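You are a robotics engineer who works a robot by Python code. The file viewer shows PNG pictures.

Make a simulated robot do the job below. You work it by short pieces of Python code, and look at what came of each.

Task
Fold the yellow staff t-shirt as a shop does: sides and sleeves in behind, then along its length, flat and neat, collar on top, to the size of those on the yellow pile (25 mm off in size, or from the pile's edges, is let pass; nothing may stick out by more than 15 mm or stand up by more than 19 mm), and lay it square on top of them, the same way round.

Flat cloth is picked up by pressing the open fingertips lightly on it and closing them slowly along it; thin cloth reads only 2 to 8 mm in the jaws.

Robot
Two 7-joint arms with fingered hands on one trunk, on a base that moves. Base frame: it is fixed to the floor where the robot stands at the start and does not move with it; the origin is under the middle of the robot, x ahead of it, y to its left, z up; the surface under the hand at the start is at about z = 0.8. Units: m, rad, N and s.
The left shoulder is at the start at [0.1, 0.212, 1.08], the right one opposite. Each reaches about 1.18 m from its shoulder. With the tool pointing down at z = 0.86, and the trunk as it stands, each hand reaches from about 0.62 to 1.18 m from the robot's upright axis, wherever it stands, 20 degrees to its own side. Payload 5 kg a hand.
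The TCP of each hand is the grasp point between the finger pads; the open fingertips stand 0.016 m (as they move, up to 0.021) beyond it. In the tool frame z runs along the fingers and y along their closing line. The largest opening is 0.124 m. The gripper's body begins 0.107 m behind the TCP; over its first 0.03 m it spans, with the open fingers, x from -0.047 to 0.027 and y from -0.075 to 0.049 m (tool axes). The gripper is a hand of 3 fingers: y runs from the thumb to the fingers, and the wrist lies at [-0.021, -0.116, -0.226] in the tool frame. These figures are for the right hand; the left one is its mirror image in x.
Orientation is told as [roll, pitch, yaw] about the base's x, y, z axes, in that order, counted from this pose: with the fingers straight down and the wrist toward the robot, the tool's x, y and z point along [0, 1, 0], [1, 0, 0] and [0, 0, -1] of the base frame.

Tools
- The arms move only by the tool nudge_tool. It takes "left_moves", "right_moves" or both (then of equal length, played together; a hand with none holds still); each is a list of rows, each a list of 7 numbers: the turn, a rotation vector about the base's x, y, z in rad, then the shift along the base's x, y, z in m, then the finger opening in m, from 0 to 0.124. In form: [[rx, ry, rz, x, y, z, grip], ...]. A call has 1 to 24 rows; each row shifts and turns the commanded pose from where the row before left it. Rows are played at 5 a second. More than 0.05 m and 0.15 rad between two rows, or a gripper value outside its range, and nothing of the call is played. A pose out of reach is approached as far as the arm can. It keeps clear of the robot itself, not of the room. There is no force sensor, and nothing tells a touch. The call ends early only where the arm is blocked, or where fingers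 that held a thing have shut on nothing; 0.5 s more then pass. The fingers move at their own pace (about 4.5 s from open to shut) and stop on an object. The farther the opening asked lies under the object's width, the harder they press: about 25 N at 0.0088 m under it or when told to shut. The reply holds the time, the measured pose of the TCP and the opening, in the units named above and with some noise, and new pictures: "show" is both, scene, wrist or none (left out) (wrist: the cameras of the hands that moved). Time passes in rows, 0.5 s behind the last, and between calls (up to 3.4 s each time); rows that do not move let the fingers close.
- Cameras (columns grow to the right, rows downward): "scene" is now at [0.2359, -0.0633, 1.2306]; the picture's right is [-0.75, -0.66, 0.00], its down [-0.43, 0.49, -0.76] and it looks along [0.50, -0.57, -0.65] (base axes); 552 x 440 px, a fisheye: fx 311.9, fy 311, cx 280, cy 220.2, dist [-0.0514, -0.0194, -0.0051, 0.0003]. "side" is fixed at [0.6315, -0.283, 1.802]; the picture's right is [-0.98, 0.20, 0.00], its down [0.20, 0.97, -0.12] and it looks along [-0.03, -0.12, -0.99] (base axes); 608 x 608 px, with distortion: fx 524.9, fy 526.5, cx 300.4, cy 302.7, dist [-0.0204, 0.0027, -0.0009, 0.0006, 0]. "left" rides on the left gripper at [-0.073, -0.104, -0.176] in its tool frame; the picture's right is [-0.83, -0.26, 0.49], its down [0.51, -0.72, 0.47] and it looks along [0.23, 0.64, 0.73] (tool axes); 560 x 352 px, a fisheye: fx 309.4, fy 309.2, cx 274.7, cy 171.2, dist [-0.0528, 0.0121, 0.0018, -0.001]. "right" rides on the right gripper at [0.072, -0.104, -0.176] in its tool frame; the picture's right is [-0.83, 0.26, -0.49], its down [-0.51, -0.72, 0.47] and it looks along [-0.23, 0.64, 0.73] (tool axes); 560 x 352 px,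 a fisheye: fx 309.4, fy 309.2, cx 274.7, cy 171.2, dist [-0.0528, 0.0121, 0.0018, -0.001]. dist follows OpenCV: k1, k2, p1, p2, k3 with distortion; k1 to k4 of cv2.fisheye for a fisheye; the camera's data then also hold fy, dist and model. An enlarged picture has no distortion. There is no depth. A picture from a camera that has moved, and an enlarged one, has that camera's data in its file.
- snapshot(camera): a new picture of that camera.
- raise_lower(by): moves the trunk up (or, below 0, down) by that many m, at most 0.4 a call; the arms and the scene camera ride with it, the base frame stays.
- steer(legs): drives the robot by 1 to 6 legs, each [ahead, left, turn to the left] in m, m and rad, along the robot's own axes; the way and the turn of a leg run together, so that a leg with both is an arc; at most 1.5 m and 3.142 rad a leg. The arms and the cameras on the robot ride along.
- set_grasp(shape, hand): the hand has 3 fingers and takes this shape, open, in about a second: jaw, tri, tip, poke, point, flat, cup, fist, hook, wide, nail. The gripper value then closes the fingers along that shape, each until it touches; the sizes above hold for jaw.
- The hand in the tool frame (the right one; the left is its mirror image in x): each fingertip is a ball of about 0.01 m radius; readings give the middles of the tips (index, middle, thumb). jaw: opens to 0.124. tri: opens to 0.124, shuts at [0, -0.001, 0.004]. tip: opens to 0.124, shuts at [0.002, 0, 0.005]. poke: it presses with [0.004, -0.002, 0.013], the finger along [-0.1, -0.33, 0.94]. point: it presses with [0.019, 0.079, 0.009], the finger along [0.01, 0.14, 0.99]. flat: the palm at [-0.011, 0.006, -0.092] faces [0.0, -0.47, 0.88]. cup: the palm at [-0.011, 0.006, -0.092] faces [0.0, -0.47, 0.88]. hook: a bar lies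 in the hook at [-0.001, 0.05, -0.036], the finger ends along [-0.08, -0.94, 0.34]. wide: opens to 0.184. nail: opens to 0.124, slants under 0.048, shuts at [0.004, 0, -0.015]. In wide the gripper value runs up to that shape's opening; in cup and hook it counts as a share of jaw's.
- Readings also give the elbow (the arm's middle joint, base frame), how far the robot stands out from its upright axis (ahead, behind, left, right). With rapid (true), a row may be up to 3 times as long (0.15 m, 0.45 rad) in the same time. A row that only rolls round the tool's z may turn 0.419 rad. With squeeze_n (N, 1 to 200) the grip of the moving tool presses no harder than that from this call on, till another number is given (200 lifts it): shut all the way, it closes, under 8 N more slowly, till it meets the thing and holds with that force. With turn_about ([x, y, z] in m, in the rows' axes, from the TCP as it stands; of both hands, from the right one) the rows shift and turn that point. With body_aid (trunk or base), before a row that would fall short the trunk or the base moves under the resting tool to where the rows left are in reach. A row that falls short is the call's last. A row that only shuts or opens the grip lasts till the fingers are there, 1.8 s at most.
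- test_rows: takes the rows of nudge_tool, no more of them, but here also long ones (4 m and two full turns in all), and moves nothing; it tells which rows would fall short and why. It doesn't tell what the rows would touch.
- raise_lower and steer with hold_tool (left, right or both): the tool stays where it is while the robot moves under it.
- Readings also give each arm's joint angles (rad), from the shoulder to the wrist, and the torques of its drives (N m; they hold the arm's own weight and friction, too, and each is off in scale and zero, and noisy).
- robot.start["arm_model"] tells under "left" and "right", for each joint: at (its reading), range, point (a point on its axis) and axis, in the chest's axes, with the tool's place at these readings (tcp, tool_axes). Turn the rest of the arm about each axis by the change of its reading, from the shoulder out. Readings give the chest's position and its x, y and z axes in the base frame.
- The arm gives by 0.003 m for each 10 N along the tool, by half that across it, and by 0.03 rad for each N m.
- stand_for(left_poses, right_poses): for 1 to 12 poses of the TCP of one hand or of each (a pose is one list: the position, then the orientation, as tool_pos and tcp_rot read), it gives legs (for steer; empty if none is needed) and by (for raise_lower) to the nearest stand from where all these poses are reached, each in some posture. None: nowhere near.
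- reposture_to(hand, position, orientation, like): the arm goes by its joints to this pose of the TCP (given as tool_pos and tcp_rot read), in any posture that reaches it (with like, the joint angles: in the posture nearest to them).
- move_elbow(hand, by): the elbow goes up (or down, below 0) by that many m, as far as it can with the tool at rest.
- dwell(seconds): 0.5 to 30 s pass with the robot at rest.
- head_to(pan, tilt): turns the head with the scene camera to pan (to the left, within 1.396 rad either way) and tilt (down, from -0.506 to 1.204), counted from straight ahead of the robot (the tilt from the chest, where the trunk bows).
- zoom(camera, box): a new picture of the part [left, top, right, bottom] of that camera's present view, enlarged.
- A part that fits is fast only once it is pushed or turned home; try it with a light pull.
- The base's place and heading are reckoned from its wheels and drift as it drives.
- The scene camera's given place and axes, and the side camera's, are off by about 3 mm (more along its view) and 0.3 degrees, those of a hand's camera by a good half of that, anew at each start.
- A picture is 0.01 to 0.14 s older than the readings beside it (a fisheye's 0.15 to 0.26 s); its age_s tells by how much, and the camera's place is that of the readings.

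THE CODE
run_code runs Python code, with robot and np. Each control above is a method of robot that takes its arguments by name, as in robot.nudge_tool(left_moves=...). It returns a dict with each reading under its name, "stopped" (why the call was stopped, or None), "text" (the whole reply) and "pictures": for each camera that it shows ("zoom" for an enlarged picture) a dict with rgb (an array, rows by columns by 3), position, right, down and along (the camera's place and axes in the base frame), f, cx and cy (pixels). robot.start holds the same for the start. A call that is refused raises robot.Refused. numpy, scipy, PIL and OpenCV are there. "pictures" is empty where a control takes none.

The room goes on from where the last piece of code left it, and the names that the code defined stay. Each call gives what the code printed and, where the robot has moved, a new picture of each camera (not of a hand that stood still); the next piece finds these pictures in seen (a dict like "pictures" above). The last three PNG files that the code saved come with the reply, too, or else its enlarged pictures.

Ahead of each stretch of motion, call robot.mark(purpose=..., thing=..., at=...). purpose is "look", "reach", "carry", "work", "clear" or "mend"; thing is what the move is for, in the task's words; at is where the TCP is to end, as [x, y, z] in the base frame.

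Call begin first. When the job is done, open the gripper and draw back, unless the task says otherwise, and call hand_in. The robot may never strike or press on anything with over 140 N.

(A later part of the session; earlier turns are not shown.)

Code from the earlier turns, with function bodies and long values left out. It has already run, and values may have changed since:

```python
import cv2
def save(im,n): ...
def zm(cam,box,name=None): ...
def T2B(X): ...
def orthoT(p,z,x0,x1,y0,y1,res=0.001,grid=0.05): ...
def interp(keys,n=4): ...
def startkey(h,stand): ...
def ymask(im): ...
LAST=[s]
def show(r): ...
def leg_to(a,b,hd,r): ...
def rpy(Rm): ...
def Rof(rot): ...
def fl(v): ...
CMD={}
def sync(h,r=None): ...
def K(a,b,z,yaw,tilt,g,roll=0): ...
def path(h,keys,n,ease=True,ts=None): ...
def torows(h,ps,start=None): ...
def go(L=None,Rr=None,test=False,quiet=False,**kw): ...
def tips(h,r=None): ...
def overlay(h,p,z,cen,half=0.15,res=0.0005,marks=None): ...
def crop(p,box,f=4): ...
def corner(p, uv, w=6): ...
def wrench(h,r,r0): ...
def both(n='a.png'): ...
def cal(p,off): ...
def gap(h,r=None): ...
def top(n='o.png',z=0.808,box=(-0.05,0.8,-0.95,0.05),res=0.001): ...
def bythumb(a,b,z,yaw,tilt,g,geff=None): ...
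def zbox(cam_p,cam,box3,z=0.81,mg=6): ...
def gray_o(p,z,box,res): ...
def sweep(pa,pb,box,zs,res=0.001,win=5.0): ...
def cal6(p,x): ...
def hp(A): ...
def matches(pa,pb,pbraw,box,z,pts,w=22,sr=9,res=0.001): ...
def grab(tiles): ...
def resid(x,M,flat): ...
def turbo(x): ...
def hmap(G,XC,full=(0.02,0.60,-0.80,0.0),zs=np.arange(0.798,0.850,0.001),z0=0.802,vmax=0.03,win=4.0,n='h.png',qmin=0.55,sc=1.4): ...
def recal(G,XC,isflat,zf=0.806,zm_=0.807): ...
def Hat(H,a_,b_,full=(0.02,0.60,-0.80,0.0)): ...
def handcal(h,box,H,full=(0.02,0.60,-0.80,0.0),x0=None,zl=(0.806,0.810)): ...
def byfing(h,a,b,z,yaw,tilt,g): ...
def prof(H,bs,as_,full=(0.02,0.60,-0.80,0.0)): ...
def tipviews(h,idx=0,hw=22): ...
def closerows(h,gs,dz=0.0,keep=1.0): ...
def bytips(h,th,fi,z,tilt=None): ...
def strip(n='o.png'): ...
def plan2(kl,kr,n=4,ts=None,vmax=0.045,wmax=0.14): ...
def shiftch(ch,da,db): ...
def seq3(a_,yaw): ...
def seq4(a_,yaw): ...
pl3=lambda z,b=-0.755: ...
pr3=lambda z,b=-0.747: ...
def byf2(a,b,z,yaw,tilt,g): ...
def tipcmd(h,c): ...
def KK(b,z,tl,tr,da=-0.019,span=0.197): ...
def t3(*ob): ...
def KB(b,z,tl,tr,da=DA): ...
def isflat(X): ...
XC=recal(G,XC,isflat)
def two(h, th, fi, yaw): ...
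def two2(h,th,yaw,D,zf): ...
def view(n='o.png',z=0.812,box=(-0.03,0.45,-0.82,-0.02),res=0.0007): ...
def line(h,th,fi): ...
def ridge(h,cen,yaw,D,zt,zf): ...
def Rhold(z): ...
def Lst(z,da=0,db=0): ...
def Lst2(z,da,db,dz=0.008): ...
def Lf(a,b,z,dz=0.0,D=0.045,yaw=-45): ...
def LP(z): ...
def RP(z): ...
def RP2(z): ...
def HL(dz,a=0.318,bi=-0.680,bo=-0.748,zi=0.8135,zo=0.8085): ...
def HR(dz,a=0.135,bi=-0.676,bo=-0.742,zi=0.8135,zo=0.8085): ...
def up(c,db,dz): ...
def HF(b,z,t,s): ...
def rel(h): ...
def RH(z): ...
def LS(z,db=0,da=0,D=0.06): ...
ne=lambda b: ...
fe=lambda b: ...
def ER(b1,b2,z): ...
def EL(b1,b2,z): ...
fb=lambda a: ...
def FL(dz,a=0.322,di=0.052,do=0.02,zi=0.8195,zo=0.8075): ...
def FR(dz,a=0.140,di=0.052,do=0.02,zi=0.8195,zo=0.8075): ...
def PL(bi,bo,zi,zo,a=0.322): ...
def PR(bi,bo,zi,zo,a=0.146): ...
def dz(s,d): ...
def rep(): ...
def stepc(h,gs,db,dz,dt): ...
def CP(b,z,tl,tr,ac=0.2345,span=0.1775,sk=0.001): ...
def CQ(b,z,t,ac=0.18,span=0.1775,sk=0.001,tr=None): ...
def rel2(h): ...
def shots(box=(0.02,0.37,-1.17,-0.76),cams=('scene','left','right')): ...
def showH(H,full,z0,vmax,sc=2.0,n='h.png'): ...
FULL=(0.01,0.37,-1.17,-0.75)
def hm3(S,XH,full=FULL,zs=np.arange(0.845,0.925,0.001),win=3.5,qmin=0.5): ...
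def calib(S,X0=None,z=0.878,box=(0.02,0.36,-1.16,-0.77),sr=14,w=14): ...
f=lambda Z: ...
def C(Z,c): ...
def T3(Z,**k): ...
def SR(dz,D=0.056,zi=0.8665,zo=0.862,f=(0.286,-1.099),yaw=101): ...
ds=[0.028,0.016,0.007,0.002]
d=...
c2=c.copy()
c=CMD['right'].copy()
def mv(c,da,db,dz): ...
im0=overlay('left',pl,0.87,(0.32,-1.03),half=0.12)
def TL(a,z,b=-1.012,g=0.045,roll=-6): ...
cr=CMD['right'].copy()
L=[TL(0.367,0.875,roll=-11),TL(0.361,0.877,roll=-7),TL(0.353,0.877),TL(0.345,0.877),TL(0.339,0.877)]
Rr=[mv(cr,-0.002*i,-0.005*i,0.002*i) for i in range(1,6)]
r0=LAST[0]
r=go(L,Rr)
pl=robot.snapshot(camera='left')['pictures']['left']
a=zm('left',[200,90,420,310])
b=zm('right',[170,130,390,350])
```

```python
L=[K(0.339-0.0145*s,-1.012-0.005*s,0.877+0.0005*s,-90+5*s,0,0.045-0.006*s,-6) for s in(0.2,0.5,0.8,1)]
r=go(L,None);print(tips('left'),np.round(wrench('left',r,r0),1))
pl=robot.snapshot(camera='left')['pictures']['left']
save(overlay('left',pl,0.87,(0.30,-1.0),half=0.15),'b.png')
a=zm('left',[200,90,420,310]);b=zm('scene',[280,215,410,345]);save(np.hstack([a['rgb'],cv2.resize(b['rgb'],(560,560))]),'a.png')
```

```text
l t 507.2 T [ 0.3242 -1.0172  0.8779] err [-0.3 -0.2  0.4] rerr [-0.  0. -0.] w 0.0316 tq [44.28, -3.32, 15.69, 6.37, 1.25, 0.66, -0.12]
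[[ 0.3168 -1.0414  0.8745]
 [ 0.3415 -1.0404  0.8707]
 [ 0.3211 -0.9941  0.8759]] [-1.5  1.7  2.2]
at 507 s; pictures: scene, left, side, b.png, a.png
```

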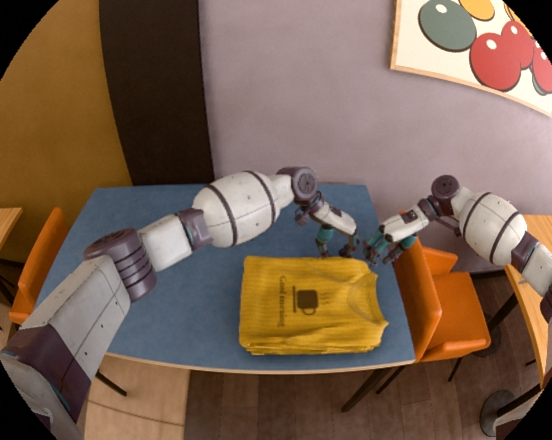

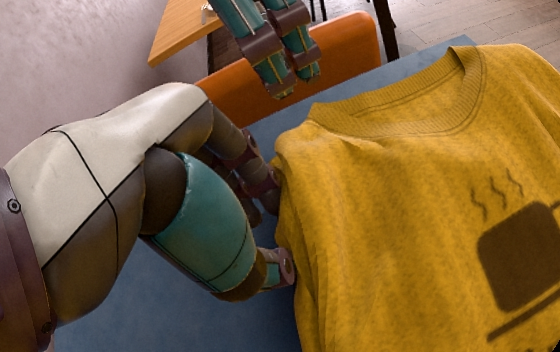

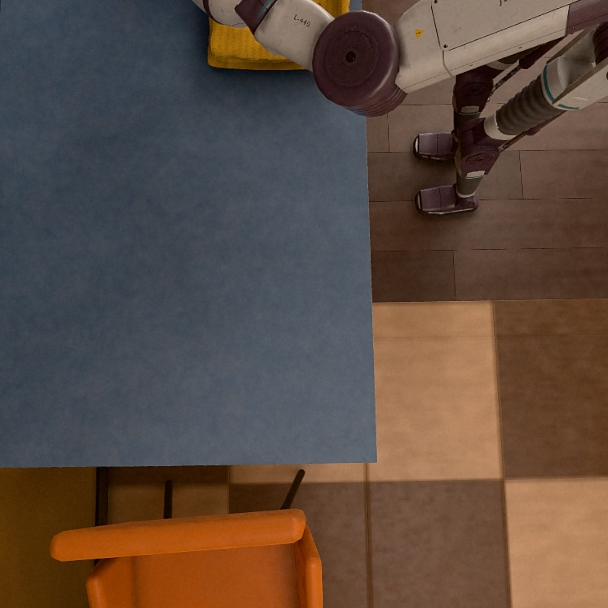

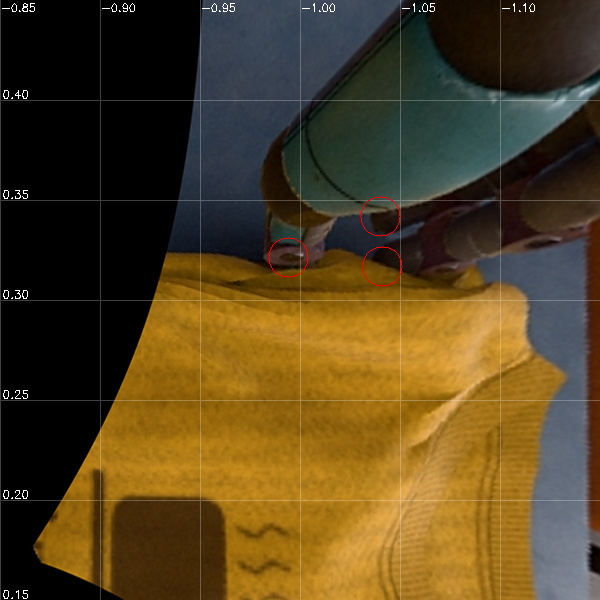

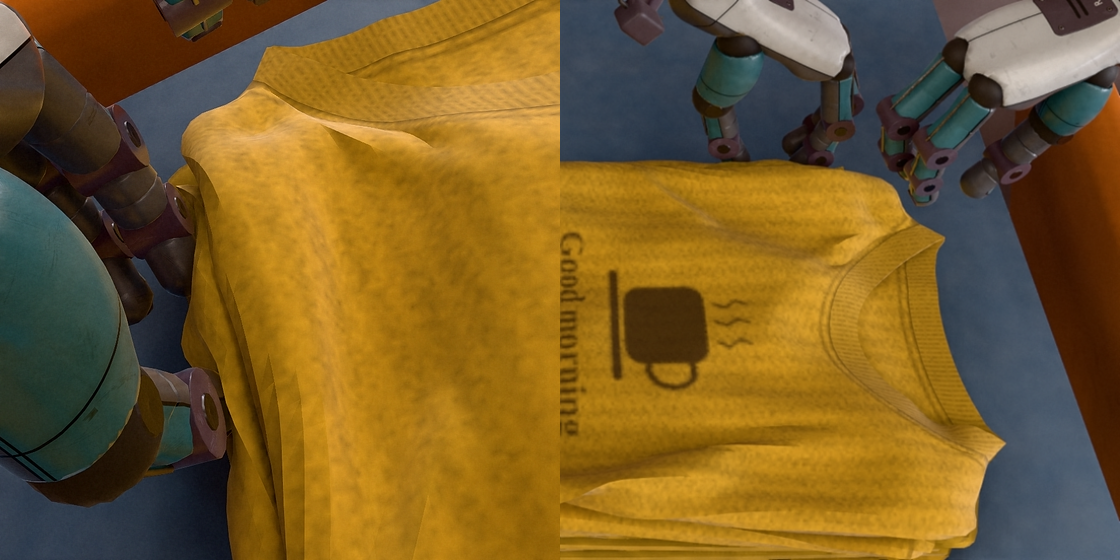

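```python
c=CMD['left'].copy()
L=[mv(c,0.004,0,0),mv(c,0.013,0,0.001),mv(c,0.026,0.004,0.005),mv(c,0.038,0.016,0.016),mv(c,0.044,0.034,0.03),mv(c,0.046,0.045,0.038)]
cr=CMD['right'].copy();Rr=plan2(None,[K(0.22,-1.165,0.975,60,0,0.03)],n=6)[1]
print(len(Rr));L=list(L)+[L[-1]]*(len(Rr)-len(L))
r=go(L,Rr)
pl=robot.snapshot(camera='left')['pictures']['left']
save(overlay('left',pl,0.87,(0.28,-1.0),half=0.15),'b.png')
S=shots();XH=calib(S,sr=14);XH=calib(S,XH,sr=12)
H,q,P=hm3(S,XH);showH(H,FULL,0.853,0.06)
zm('left',[260,50,520,310],'a.png')
```

```text
8
l t 509.5 T [ 0.3699 -0.9716  0.9155] err [-0.6  0.4 -0. ] rerr [-0.     0.001 -0.002] w 0.0386 tq [46.07, -1.79, 15.32, 5.66, 1.15, 0.61, -0.09]
r t 509.5 T [ 0.2193 -1.1637  0.9755] err [-0.7  1.3  0.5] rerr [-0.002  0.003 -0.001] w 0.0289 tq [23.39, 14.11, 19.66, 4.33, 0.95, 1.17, -0.12]
240 {'left': 88, 'right': 228} [ 0.0033 -0.0013 -0.0006 -0.0005 -0.0009 -0.0004 -0.0049 -0.0024  0.0035
  0.0022  0.0008  0.0018] med res mm 0.22176250072313475
221 {'left': 101, 'right': 196} [ 0.0037 -0.0011 -0.0001 -0.0016 -0.0008 -0.0012 -0.0049 -0.0026  0.0035
  0.0031  0.0009  0.0024] med res mm 0.2557989517497092
at 509 s; pictures: scene, right, left, side, b.png, h.png, a.png
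```

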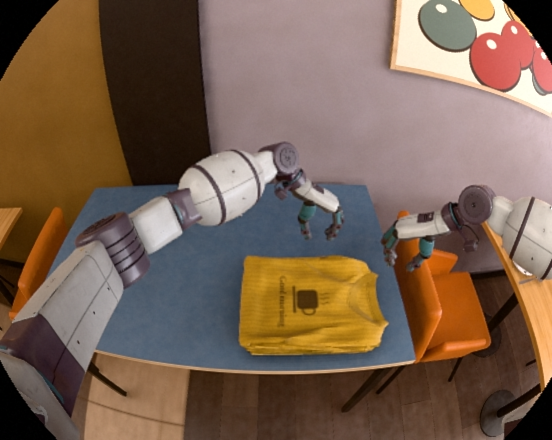

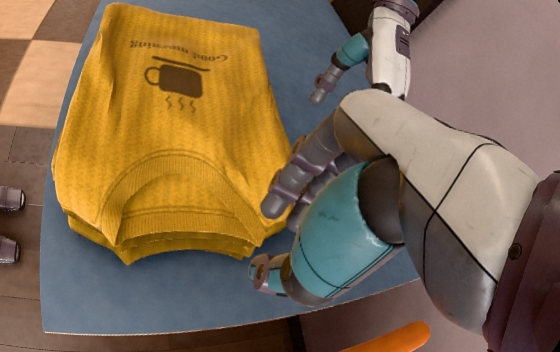

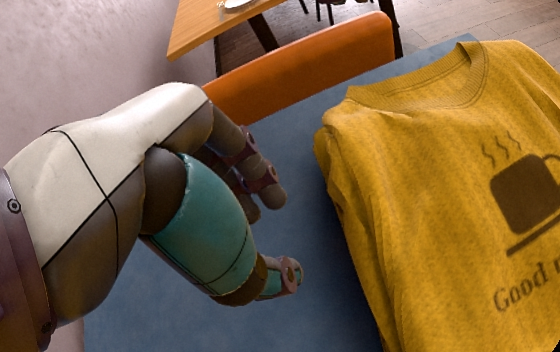

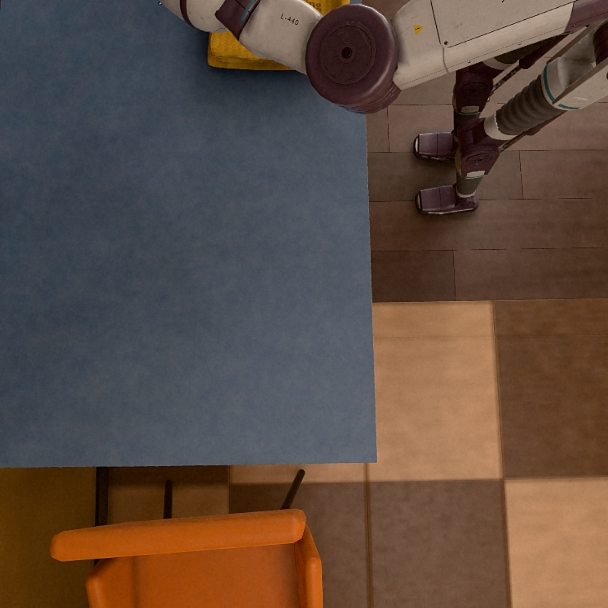

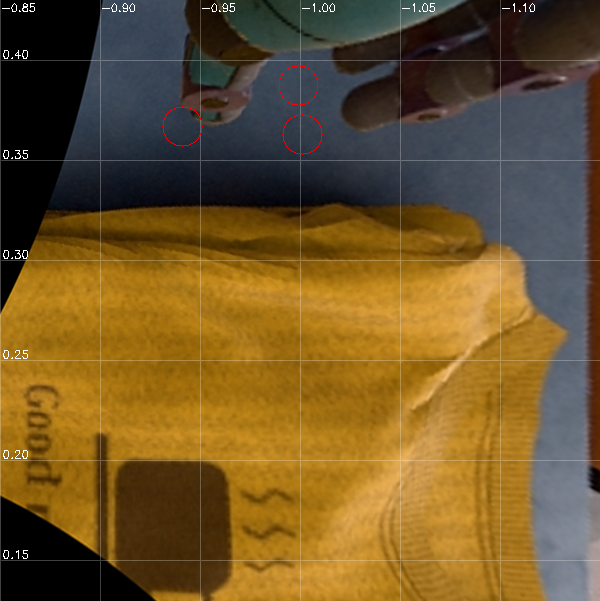

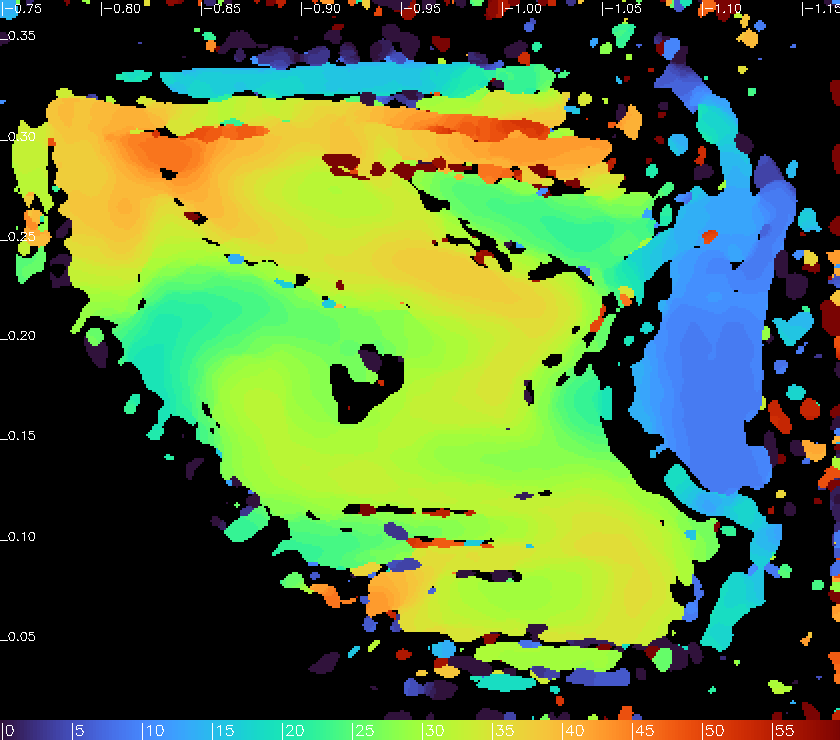

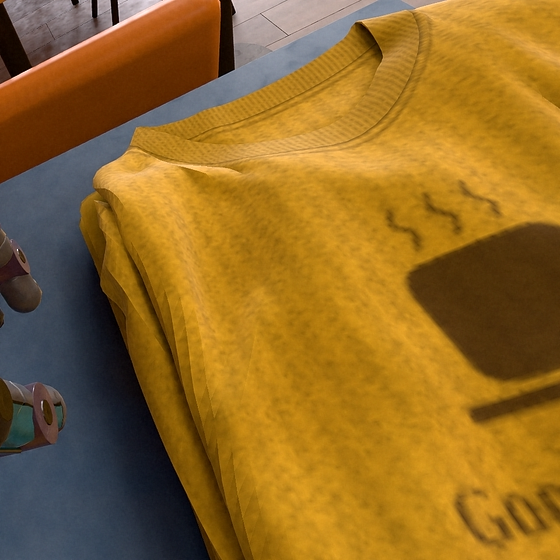

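```python
robot.mark(purpose='work',thing='folded yellow t-shirt: smooth its far edge',at=fl(T2B([0.295,-1.0,0.885])))
def LT(a,z,b1=-0.972,b2=-1.040): return line('left',(a,b1,z),(a-0.014,b2,z))
L,_=plan2([LT(0.31,0.93),LT(0.262,0.915),LT(0.258,0.893)],None,n=8,vmax=0.025)
r0=go(L,None)
L=[LT(0.259,0.886),LT(0.263,0.8835),LT(0.271,0.8835),LT(0.279,0.8835),LT(0.287,0.8835),LT(0.293,0.8835)]
r=go(L,None);print(tips('left'),np.round(wrench('left',r,r0),1))
pl=robot.snapshot(camera='left')['pictures']['left']
save(overlay('left',pl,0.872,(0.28,-1.0),half=0.15),'b.png')
a=zm('right',[150,20,370,240]);b=zm('scene',[280,215,410,345]);save(np.hstack([a['rgb'],cv2.resize(b['rgb'],(560,560))]),'a.png')
```

```text
l t 512.0 T [ 0.2512 -1.0051  0.8977] err [0.1 0.5 0.7] rerr [-0.003 -0.002  0.003] w 0.0488 tq [41.07, -1.63, 16.44, 6.52, 1.09, 0.81, -0.02]
l t 513.6 T [ 0.2855 -1.0057  0.8879] err [-0.6 -0.   0.4] rerr [-0.004  0.001  0.002] w 0.0491 tq [42.62, -1.17, 16.45, 6.46, 0.84, 0.9, -0.08]
[[ 0.2696 -1.0372  0.8843]
 [ 0.2937 -1.0425  0.8839]
 [ 0.2926 -0.9702  0.8827]] [-1.  -0.6 -0.9]
at 514 s; pictures: scene, left, side, b.png, a.png
```

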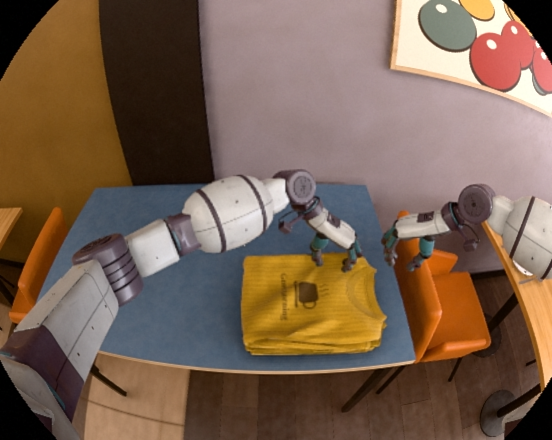

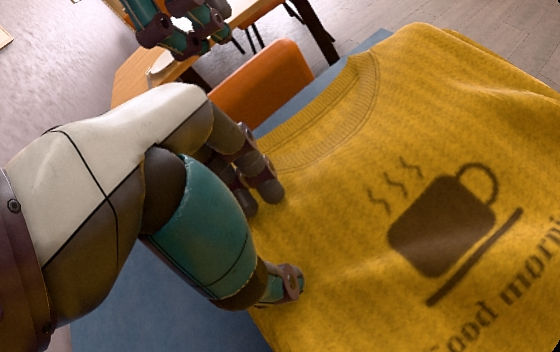

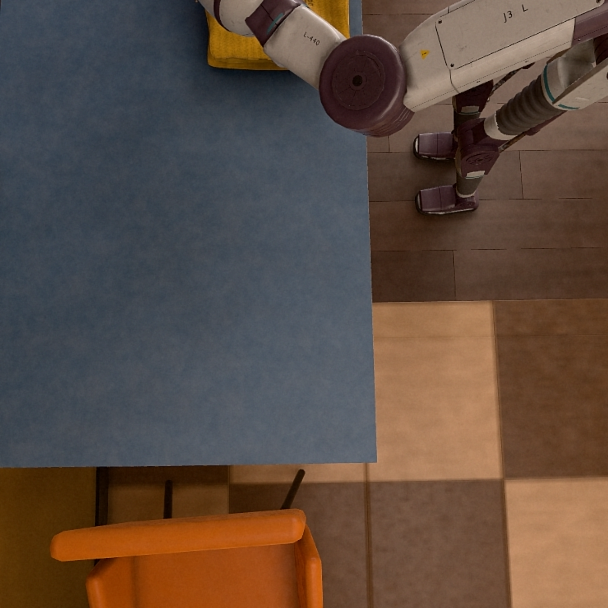

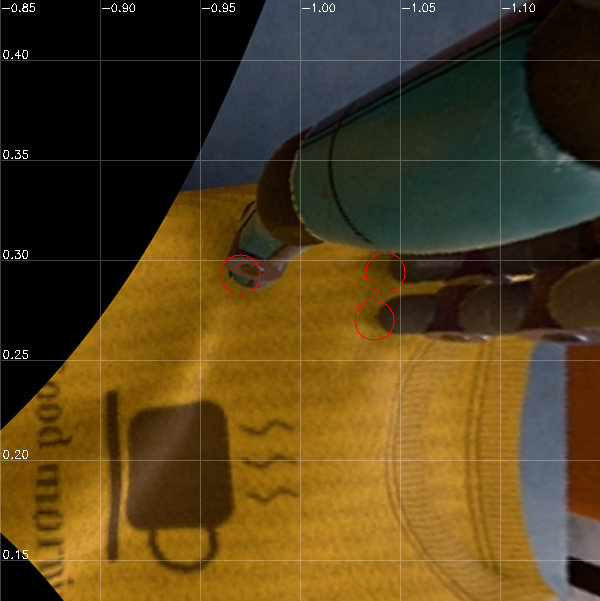

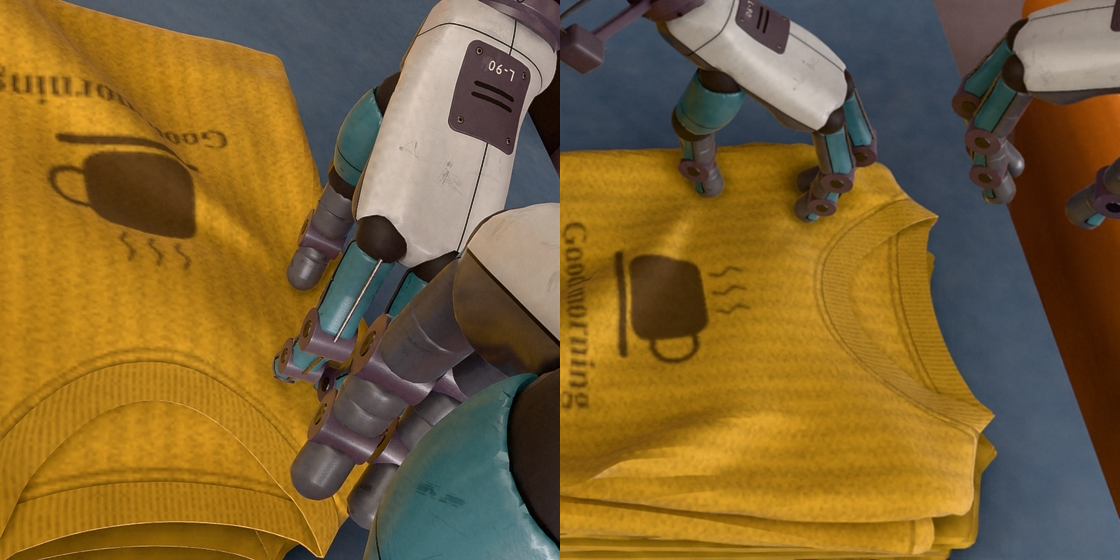

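```python
robot.mark(purpose='mend',thing='folded yellow t-shirt: bring the top half back in line',at=fl(T2B([0.27,-1.005,0.885])))
L=[LT(0.290,0.8835),LT(0.284,0.8835),LT(0.279,0.8835),LT(0.276,0.8835)]
r=go(L,None,quiet=True)
pl=robot.snapshot(camera='left')['pictures']['left'];im0=overlay('left',pl,0.875,(0.24,-1.0),half=0.15)
kl=[LT(0.276,0.90),LT(0.278,0.93),K(0.30,-0.86,0.975,-75,0,0.045),K(0.255,-0.755,0.985,-50,0,0.04)]
L,_=plan2(kl,None,n=10,ts=[0,0.12,0.25,0.65,1]);r=go(L,None)
S=shots();XH=calib(S,sr=14);XH=calib(S,XH,sr=12)
H,q,P=hm3(S,XH);showH(H,FULL,0.853,0.06)
box=(0.0,0.38,-1.19,-0.75)
save(np.hstack([orthoT(P[c],0.875,*box,0.0008) for c in P]),'a.png');save(S['scene']['rgb'],'b.png')
```

```text
l t 518.3 T [ 0.2546 -0.7543  0.9854] err [-0.4  0.7  0.4] rerr [-0.003 -0.005  0.001] w 0.0413 tq [33.32, 8.61, 17.97, 4.47, 0.28, 1.23, -0.07]
285 {'left': 231, 'right': 225} [ 0.0023 -0.0001 -0.0011 -0.0011 -0.0012 -0.0018 -0.0043 -0.0035  0.0029
  0.0035  0.0057 -0.0026] med res mm 0.27053417812821784
257 {'left': 229, 'right': 187} [ 0.0023 -0.0001 -0.0011 -0.001  -0.0015 -0.0017 -0.0042 -0.0034  0.0029
  0.003   0.0052 -0.002 ] med res mm 0.27329163476549617
at 518 s; pictures: scene, left, side, h.png, a.png, b.png
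```

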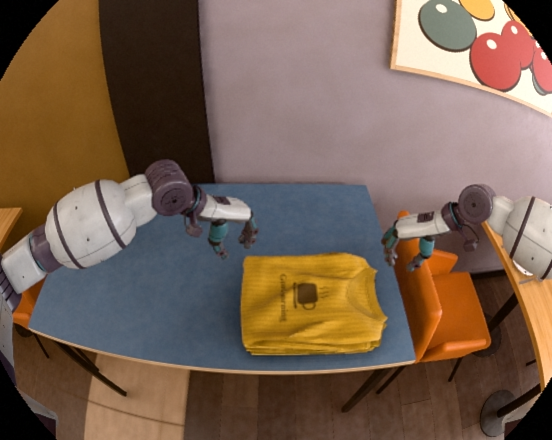

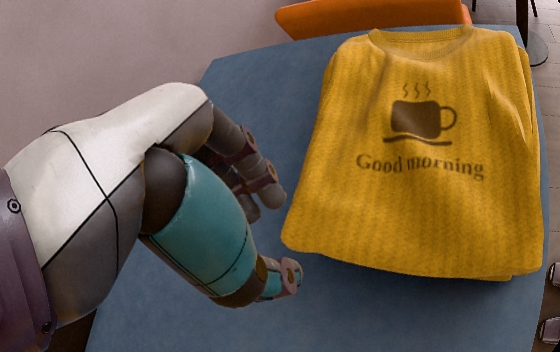

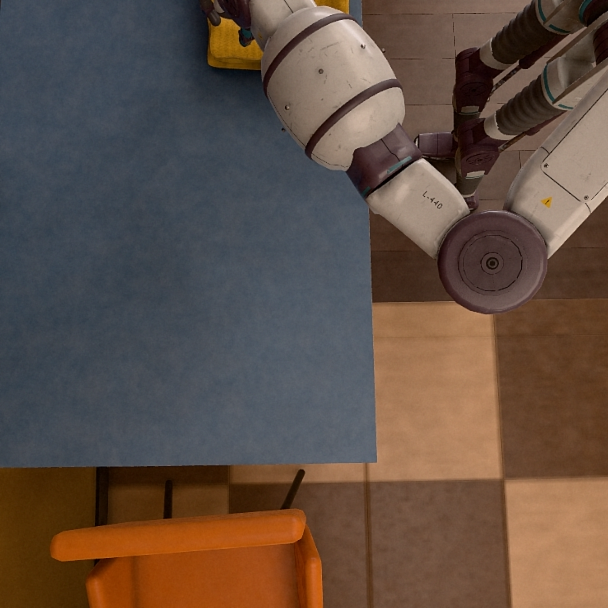

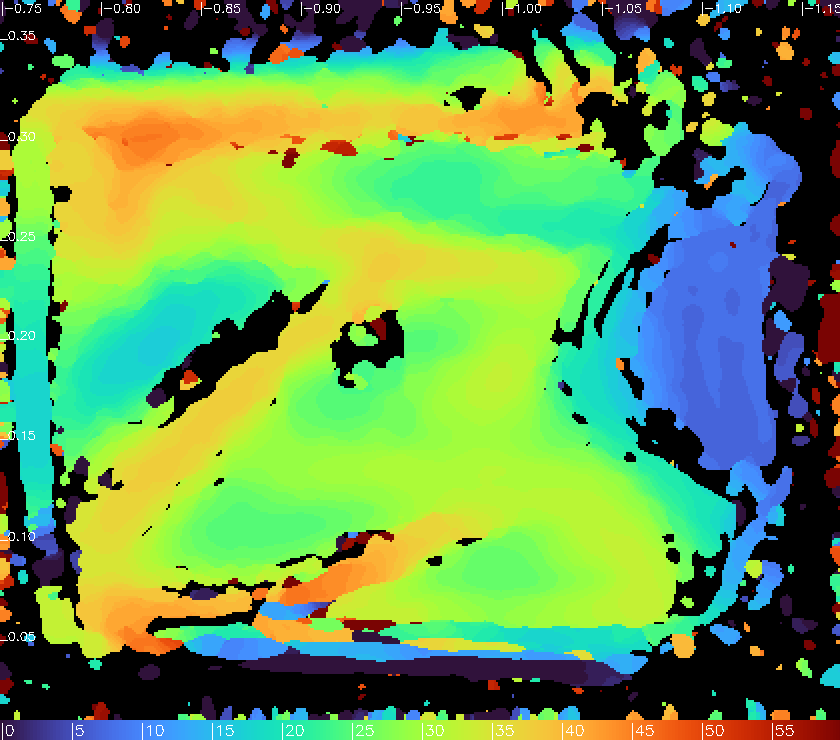

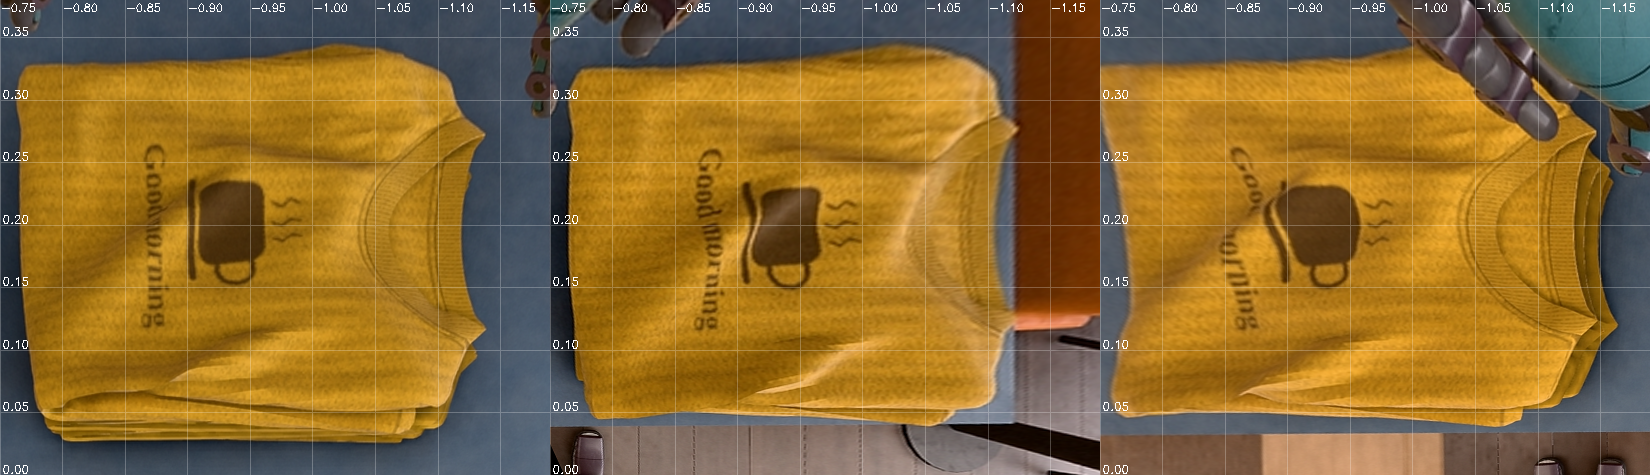

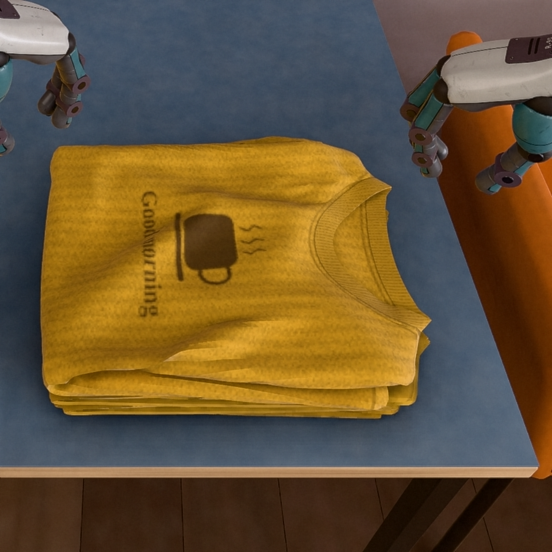

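```python
robot.mark(purpose='mend',thing='folded yellow t-shirt: draw the top half back in line',at=fl(T2B([0.075,-1.01,0.885])))
def RT_(a,z,b1=-0.985,b2=-1.05): return line('right',(a+0.002,b2,z),(a,b1,z))
kr=[K(0.15,-1.11,0.955,75,0,0.04),RT_(0.088,0.915),RT_(0.086,0.895)]
_,Rr=plan2(None,kr,n=9,vmax=0.03);r0=go(None,Rr)
Rr=[RT_(0.086,0.887),RT_(0.085,0.8825),RT_(0.081,0.882),RT_(0.076,0.882),RT_(0.072,0.882)]
r=go(None,Rr);print(tips('right'),np.round(wrench('right',r,r0),1))
S2=shots(cams=('scene','left'));P2={'scene':cal6(S2['scene'],XC),'left':cal6(S2['left'],XH['left'])}
save(np.hstack([orthoT(P2[c],0.875,*box,0.0008) for c in P2]),'a.png')
pr=robot.snapshot(camera='right')['pictures']['right'];save(overlay('right',pr,0.875,(0.12,-0.95),half=0.17),'b.png')
```

```text
r t 521.3 T [ 0.0871 -1.0163  0.8993] err [0.1 1.5 0.3] rerr [-0.001  0.004 -0.002] w 0.0449 tq [22.97, 14.29, 17.13, 8.06, 1.06, 1.04, -0.07]
r t 522.5 T [ 0.0737 -1.0169  0.8868] err [0.7 1.  0.8] rerr [-0.003  0.002 -0.002] w 0.0449 tq [21.13, 14.19, 16.23, 8.28, 1.11, 0.93, -0.04]
[[ 0.0652 -0.9853  0.8834]
 [ 0.0888 -0.985   0.8827]
 [ 0.0748 -1.0494  0.8813]] [ 0.9 -0.7  2.1]
at 523 s; pictures: scene, right, side, a.png, b.png
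```

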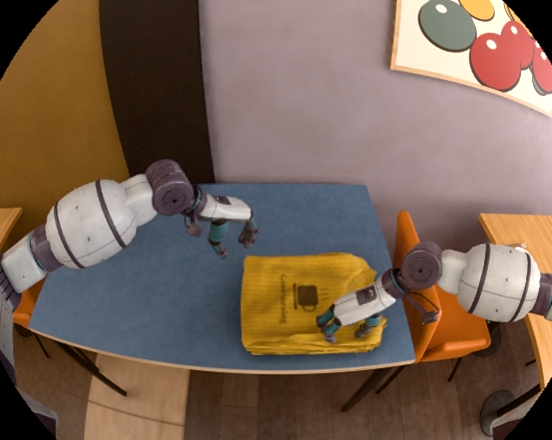

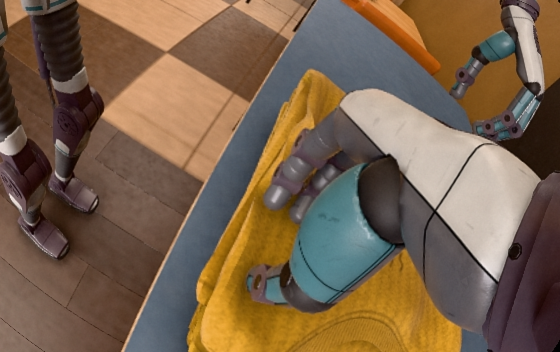

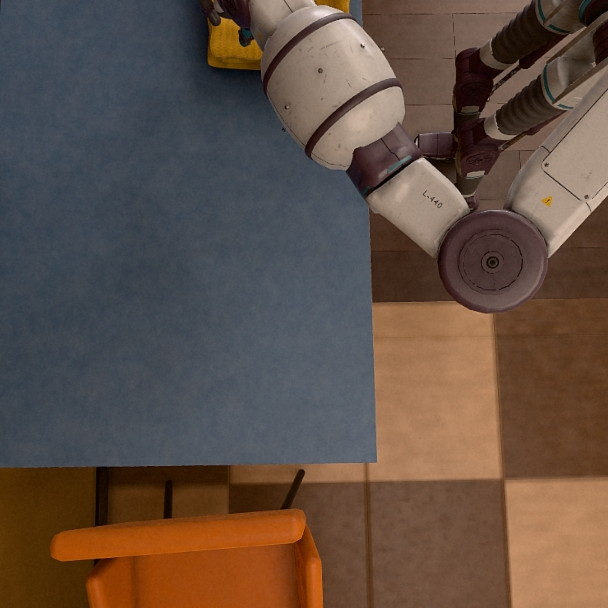

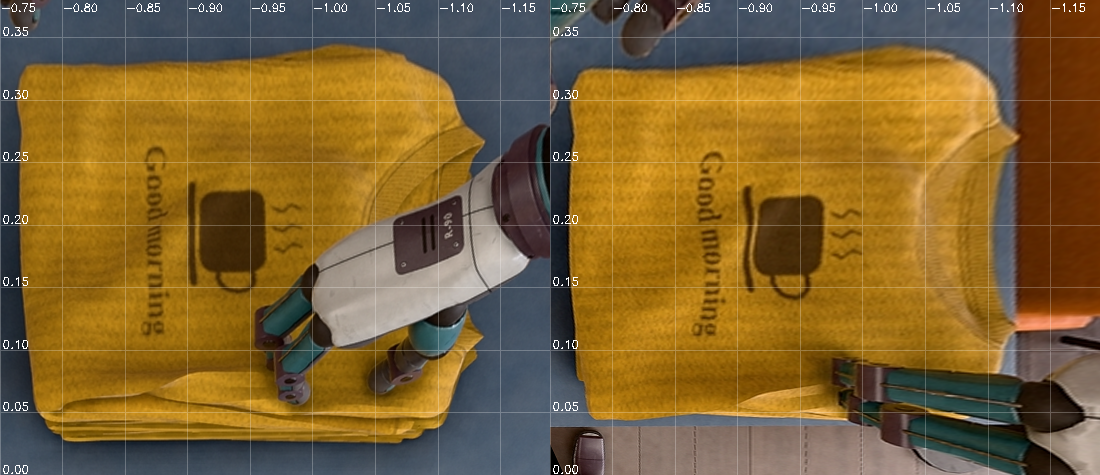

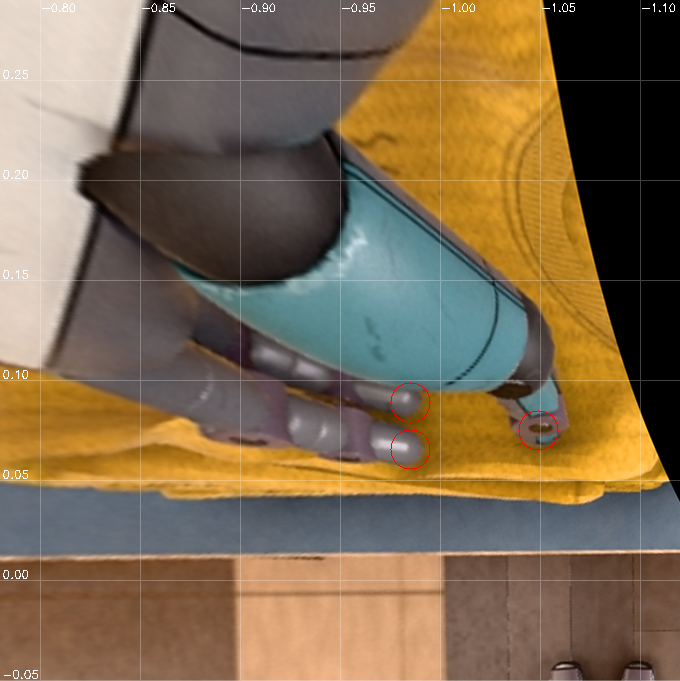

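```python
robot.mark(purpose='work',thing='folded yellow t-shirt: pat it flat',at=fl(T2B([0.075,-0.92,0.877])))
def R2(z): return line('right',(0.083,-0.950,z),(0.078,-0.895,z))
def R3(z): return line('right',(0.064,-0.855,z),(0.071,-0.803,z))
def L1(z): return line('left',(0.298,-0.795,z),(0.284,-0.840,z))
def L2(z): return line('left',(0.303,-0.878,z),(0.290,-0.925,z))
c=CMD['right'].copy()
kr=[mv(c,0,0,0.028),R2(0.925),R2(0.912)];kl=[K(0.27,-0.78,0.955,-75,0,0.035),L1(0.925),L1(0.912)]
L,Rr=plan2(kl,kr,n=8,ts=[0,0.35,0.85,1],vmax=0.03)
t=go(L,Rr,test=True)
if 'every row' in t['text']:
    r0=go(L,Rr)
    pl=robot.snapshot(camera='left')['pictures']['left'];pr=robot.snapshot(camera='right')['pictures']['right']
    save(np.hstack([overlay('left',pl,0.89,(0.27,-0.85),half=0.12),overlay('right',pr,0.89,(0.10,-0.88),half=0.12)]),'b.png')
```

```text
left 13 max step [0.011 0.137]
right 13 max step [0.026 0.016]
every row is in reach
left fingertips at the last pose, as now bent (base frame): [[0.635, -0.964, 0.912], [0.656, -0.975, 0.912], [0.671, -0.914, 0.912]]
right fingertips at the last pose, as now bent (base frame): [[0.425, -0.972, 0.912], [0.449, -0.974, 0.912], [0.427, -1.037, 0.911]]
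l t 525.4 T [ 0.2912 -0.8165  0.9165] err [0.1 0.6 0.5] rerr [-0.003  0.001  0.   ] w 0.0277 tq [41.42, 4.5, 17.45, 5.07, 1.38, 0.41, -0.02]
r t 525.4 T [ 0.0807 -0.9218  0.9164] err [0.1 1.  0.4] rerr [ 0.003  0.002 -0.002] w 0.0374 tq [25.21, 9.44, 17.35, 8.21, 0.95, 1.27, -0.1]
at 525 s; pictures: scene, right, left, side, b.png
```

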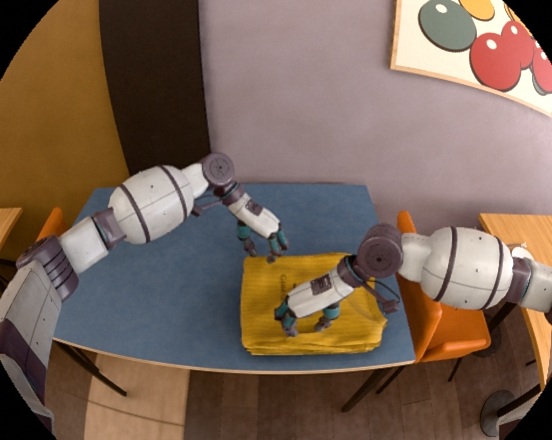

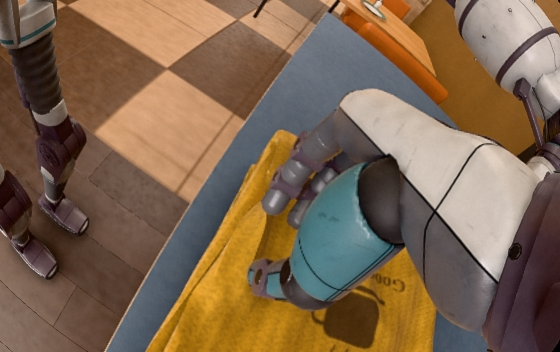

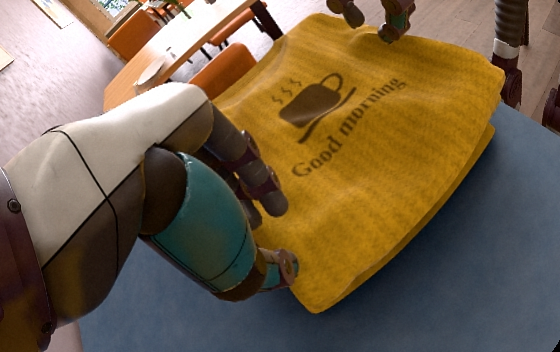

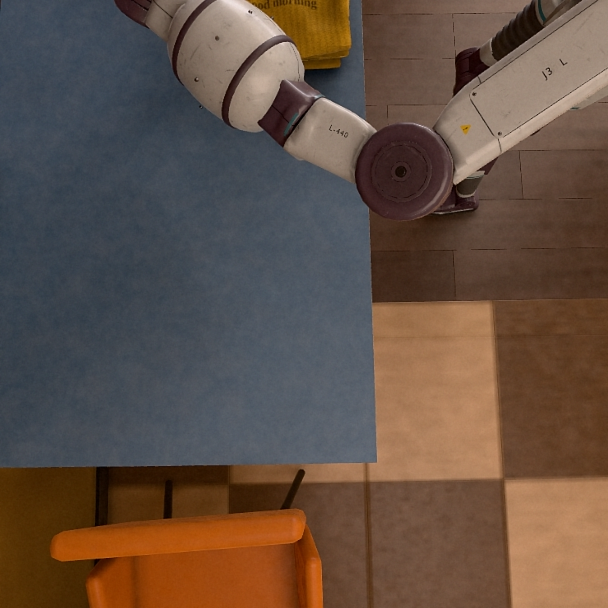

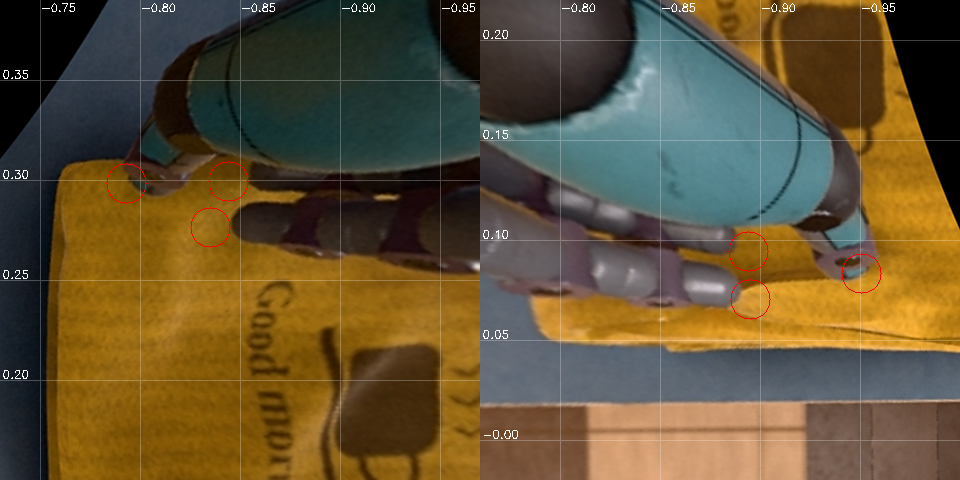

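```python
def R2(z): return line('right',(0.078,-0.945,z),(0.077,-0.893,z))
def L1(z): return line('left',(0.295,-0.798,z),(0.282,-0.840,z))
zs=[0.899,0.887,0.879,0.874,0.874]
r=go([L1(z) for z in zs],[R2(z) for z in zs],quiet=True)
Fl,Fr=wrench('left',r,r0),wrench('right',r,r0);print(np.round(Fl,1),np.round(Fr,1),tips('left')[:,2],tips('right')[:,2])
zl=0.874-max(0,min(0.005,(6-Fl[2])/1500));zr=0.874-max(0,min(0.005,(6-Fr[2])/1500))
if min(Fl[2],Fr[2])<4.5:
    r=go([L1(zl)],[R2(zr)],quiet=True);print(zl,zr,np.round(wrench('left',r,r0),1),np.round(wrench('right',r,r0),1),tips('left')[:,2],tips('right')[:,2])
def mix(a,b,s): return a*(1-s)+b*s
seq=[(0,0.888),(0.03,0.906),(0.25,0.916),(0.55,0.918),(0.85,0.914),(1,0.902),(1,0.888),(1,0.878)]
L=[mix(L1(z),L2(z),s) for s,z in seq]+[L2(zl)]*2;Rr=[mix(R2(z),R3(z),s) for s,z in seq]+[R3(zr)]*2
r=go(L,Rr,quiet=True);print(np.round(wrench('left',r,r0),1),np.round(wrench('right',r,r0),1),tips('left')[:,2],tips('right')[:,2])
```

```text
[ 1.  -1.   9.8] [1.  1.2 6.6] [0.8778 0.8795 0.8783] [0.8769 0.8787 0.8769]
[ 1.1  2.3 10.3] [ 0.4 -2.2  5.2] [0.8788 0.8785 0.8776] [0.8772 0.877  0.8754]
at 529 s; pictures: scene, right, left, side
```

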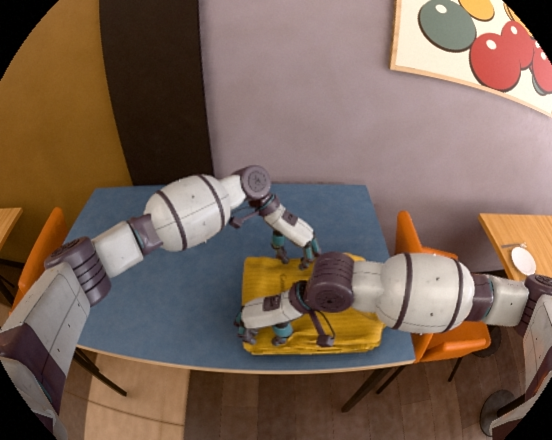

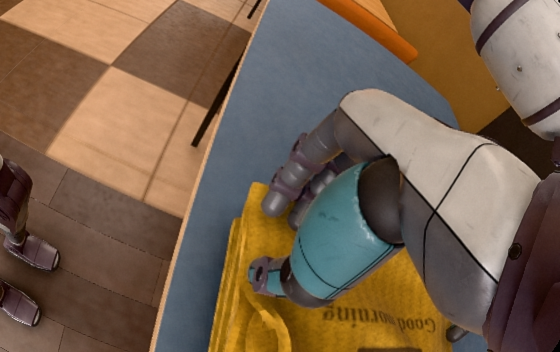

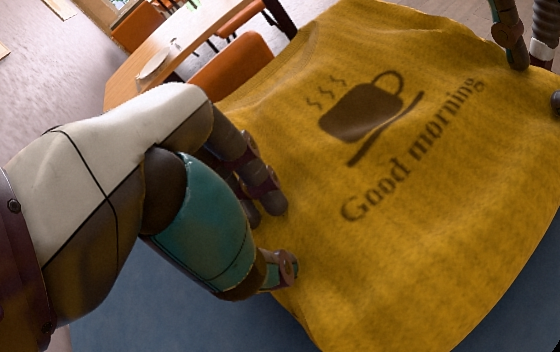

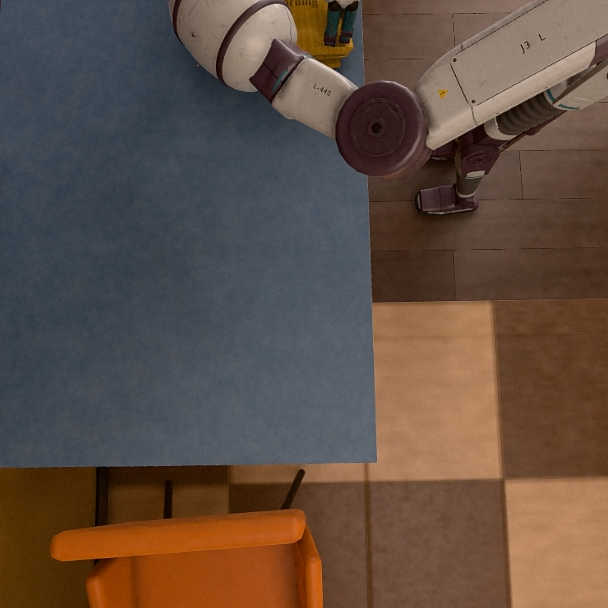

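```python
robot.mark(purpose='reach',thing='folded yellow t-shirt: square its sides',at=fl(T2B([0.37,-0.88,0.95])))
cl,cr=CMD['left'].copy(),CMD['right'].copy()
kl=[mv(cl,0,0,0.035),K(0.33,-0.86,0.95,-92,0,0.04),K(0.365,-0.82,0.975,-85,0,0.05)]
kr=[mv(cr,0,0,0.035),K(0.10,-0.99,0.96,70,0,0.04),K(0.14,-1.16,0.98,50,0,0.04)]
L,Rr=plan2(kl,kr,n=10,ts=[0,0.18,0.6,1]);r0=go(L,Rr)
S=shots();XH=calib(S,sr=14);XH=calib(S,XH,sr=12)
H,q,P=hm3(S,XH);showH(H,FULL,0.853,0.06)
box=(0.0,0.38,-1.19,-0.75)
save(np.hstack([orthoT(P[c],0.872,*box,0.0008) for c in P]),'a.png');save(S['scene']['rgb'],'b.png')
```

```text
l t 532.8 T [ 0.3649 -0.8197  0.9756] err [-0.1  0.3  0.6] rerr [-0.005  0.005 -0.   ] w 0.0488 tq [43.47, 4.48, 17.66, 4.87, 1.09, 0.84, -0.03]
r t 532.8 T [ 0.1399 -1.1595  0.9803] err [-0.1  0.5  0.3] rerr [ 0.005 -0.002  0.002] w 0.0398 tq [18.2, 17.68, 18.22, 5.26, 0.51, 1.41, -0.05]
264 {'left': 140, 'right': 256} [ 0.0031 -0.0003 -0.     -0.002  -0.0023 -0.0002 -0.0048 -0.0014  0.0024
  0.0043  0.0047 -0.004 ] med res mm 0.2234701634724589
264 {'left': 146, 'right': 251} [ 0.0032 -0.0003  0.0001 -0.0018 -0.0022 -0.0001 -0.0047 -0.0014  0.0024
  0.0043  0.0048 -0.0041] med res mm 0.2046760440630516
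at 533 s; pictures: scene, right, left, side, h.png, a.png, b.png
```

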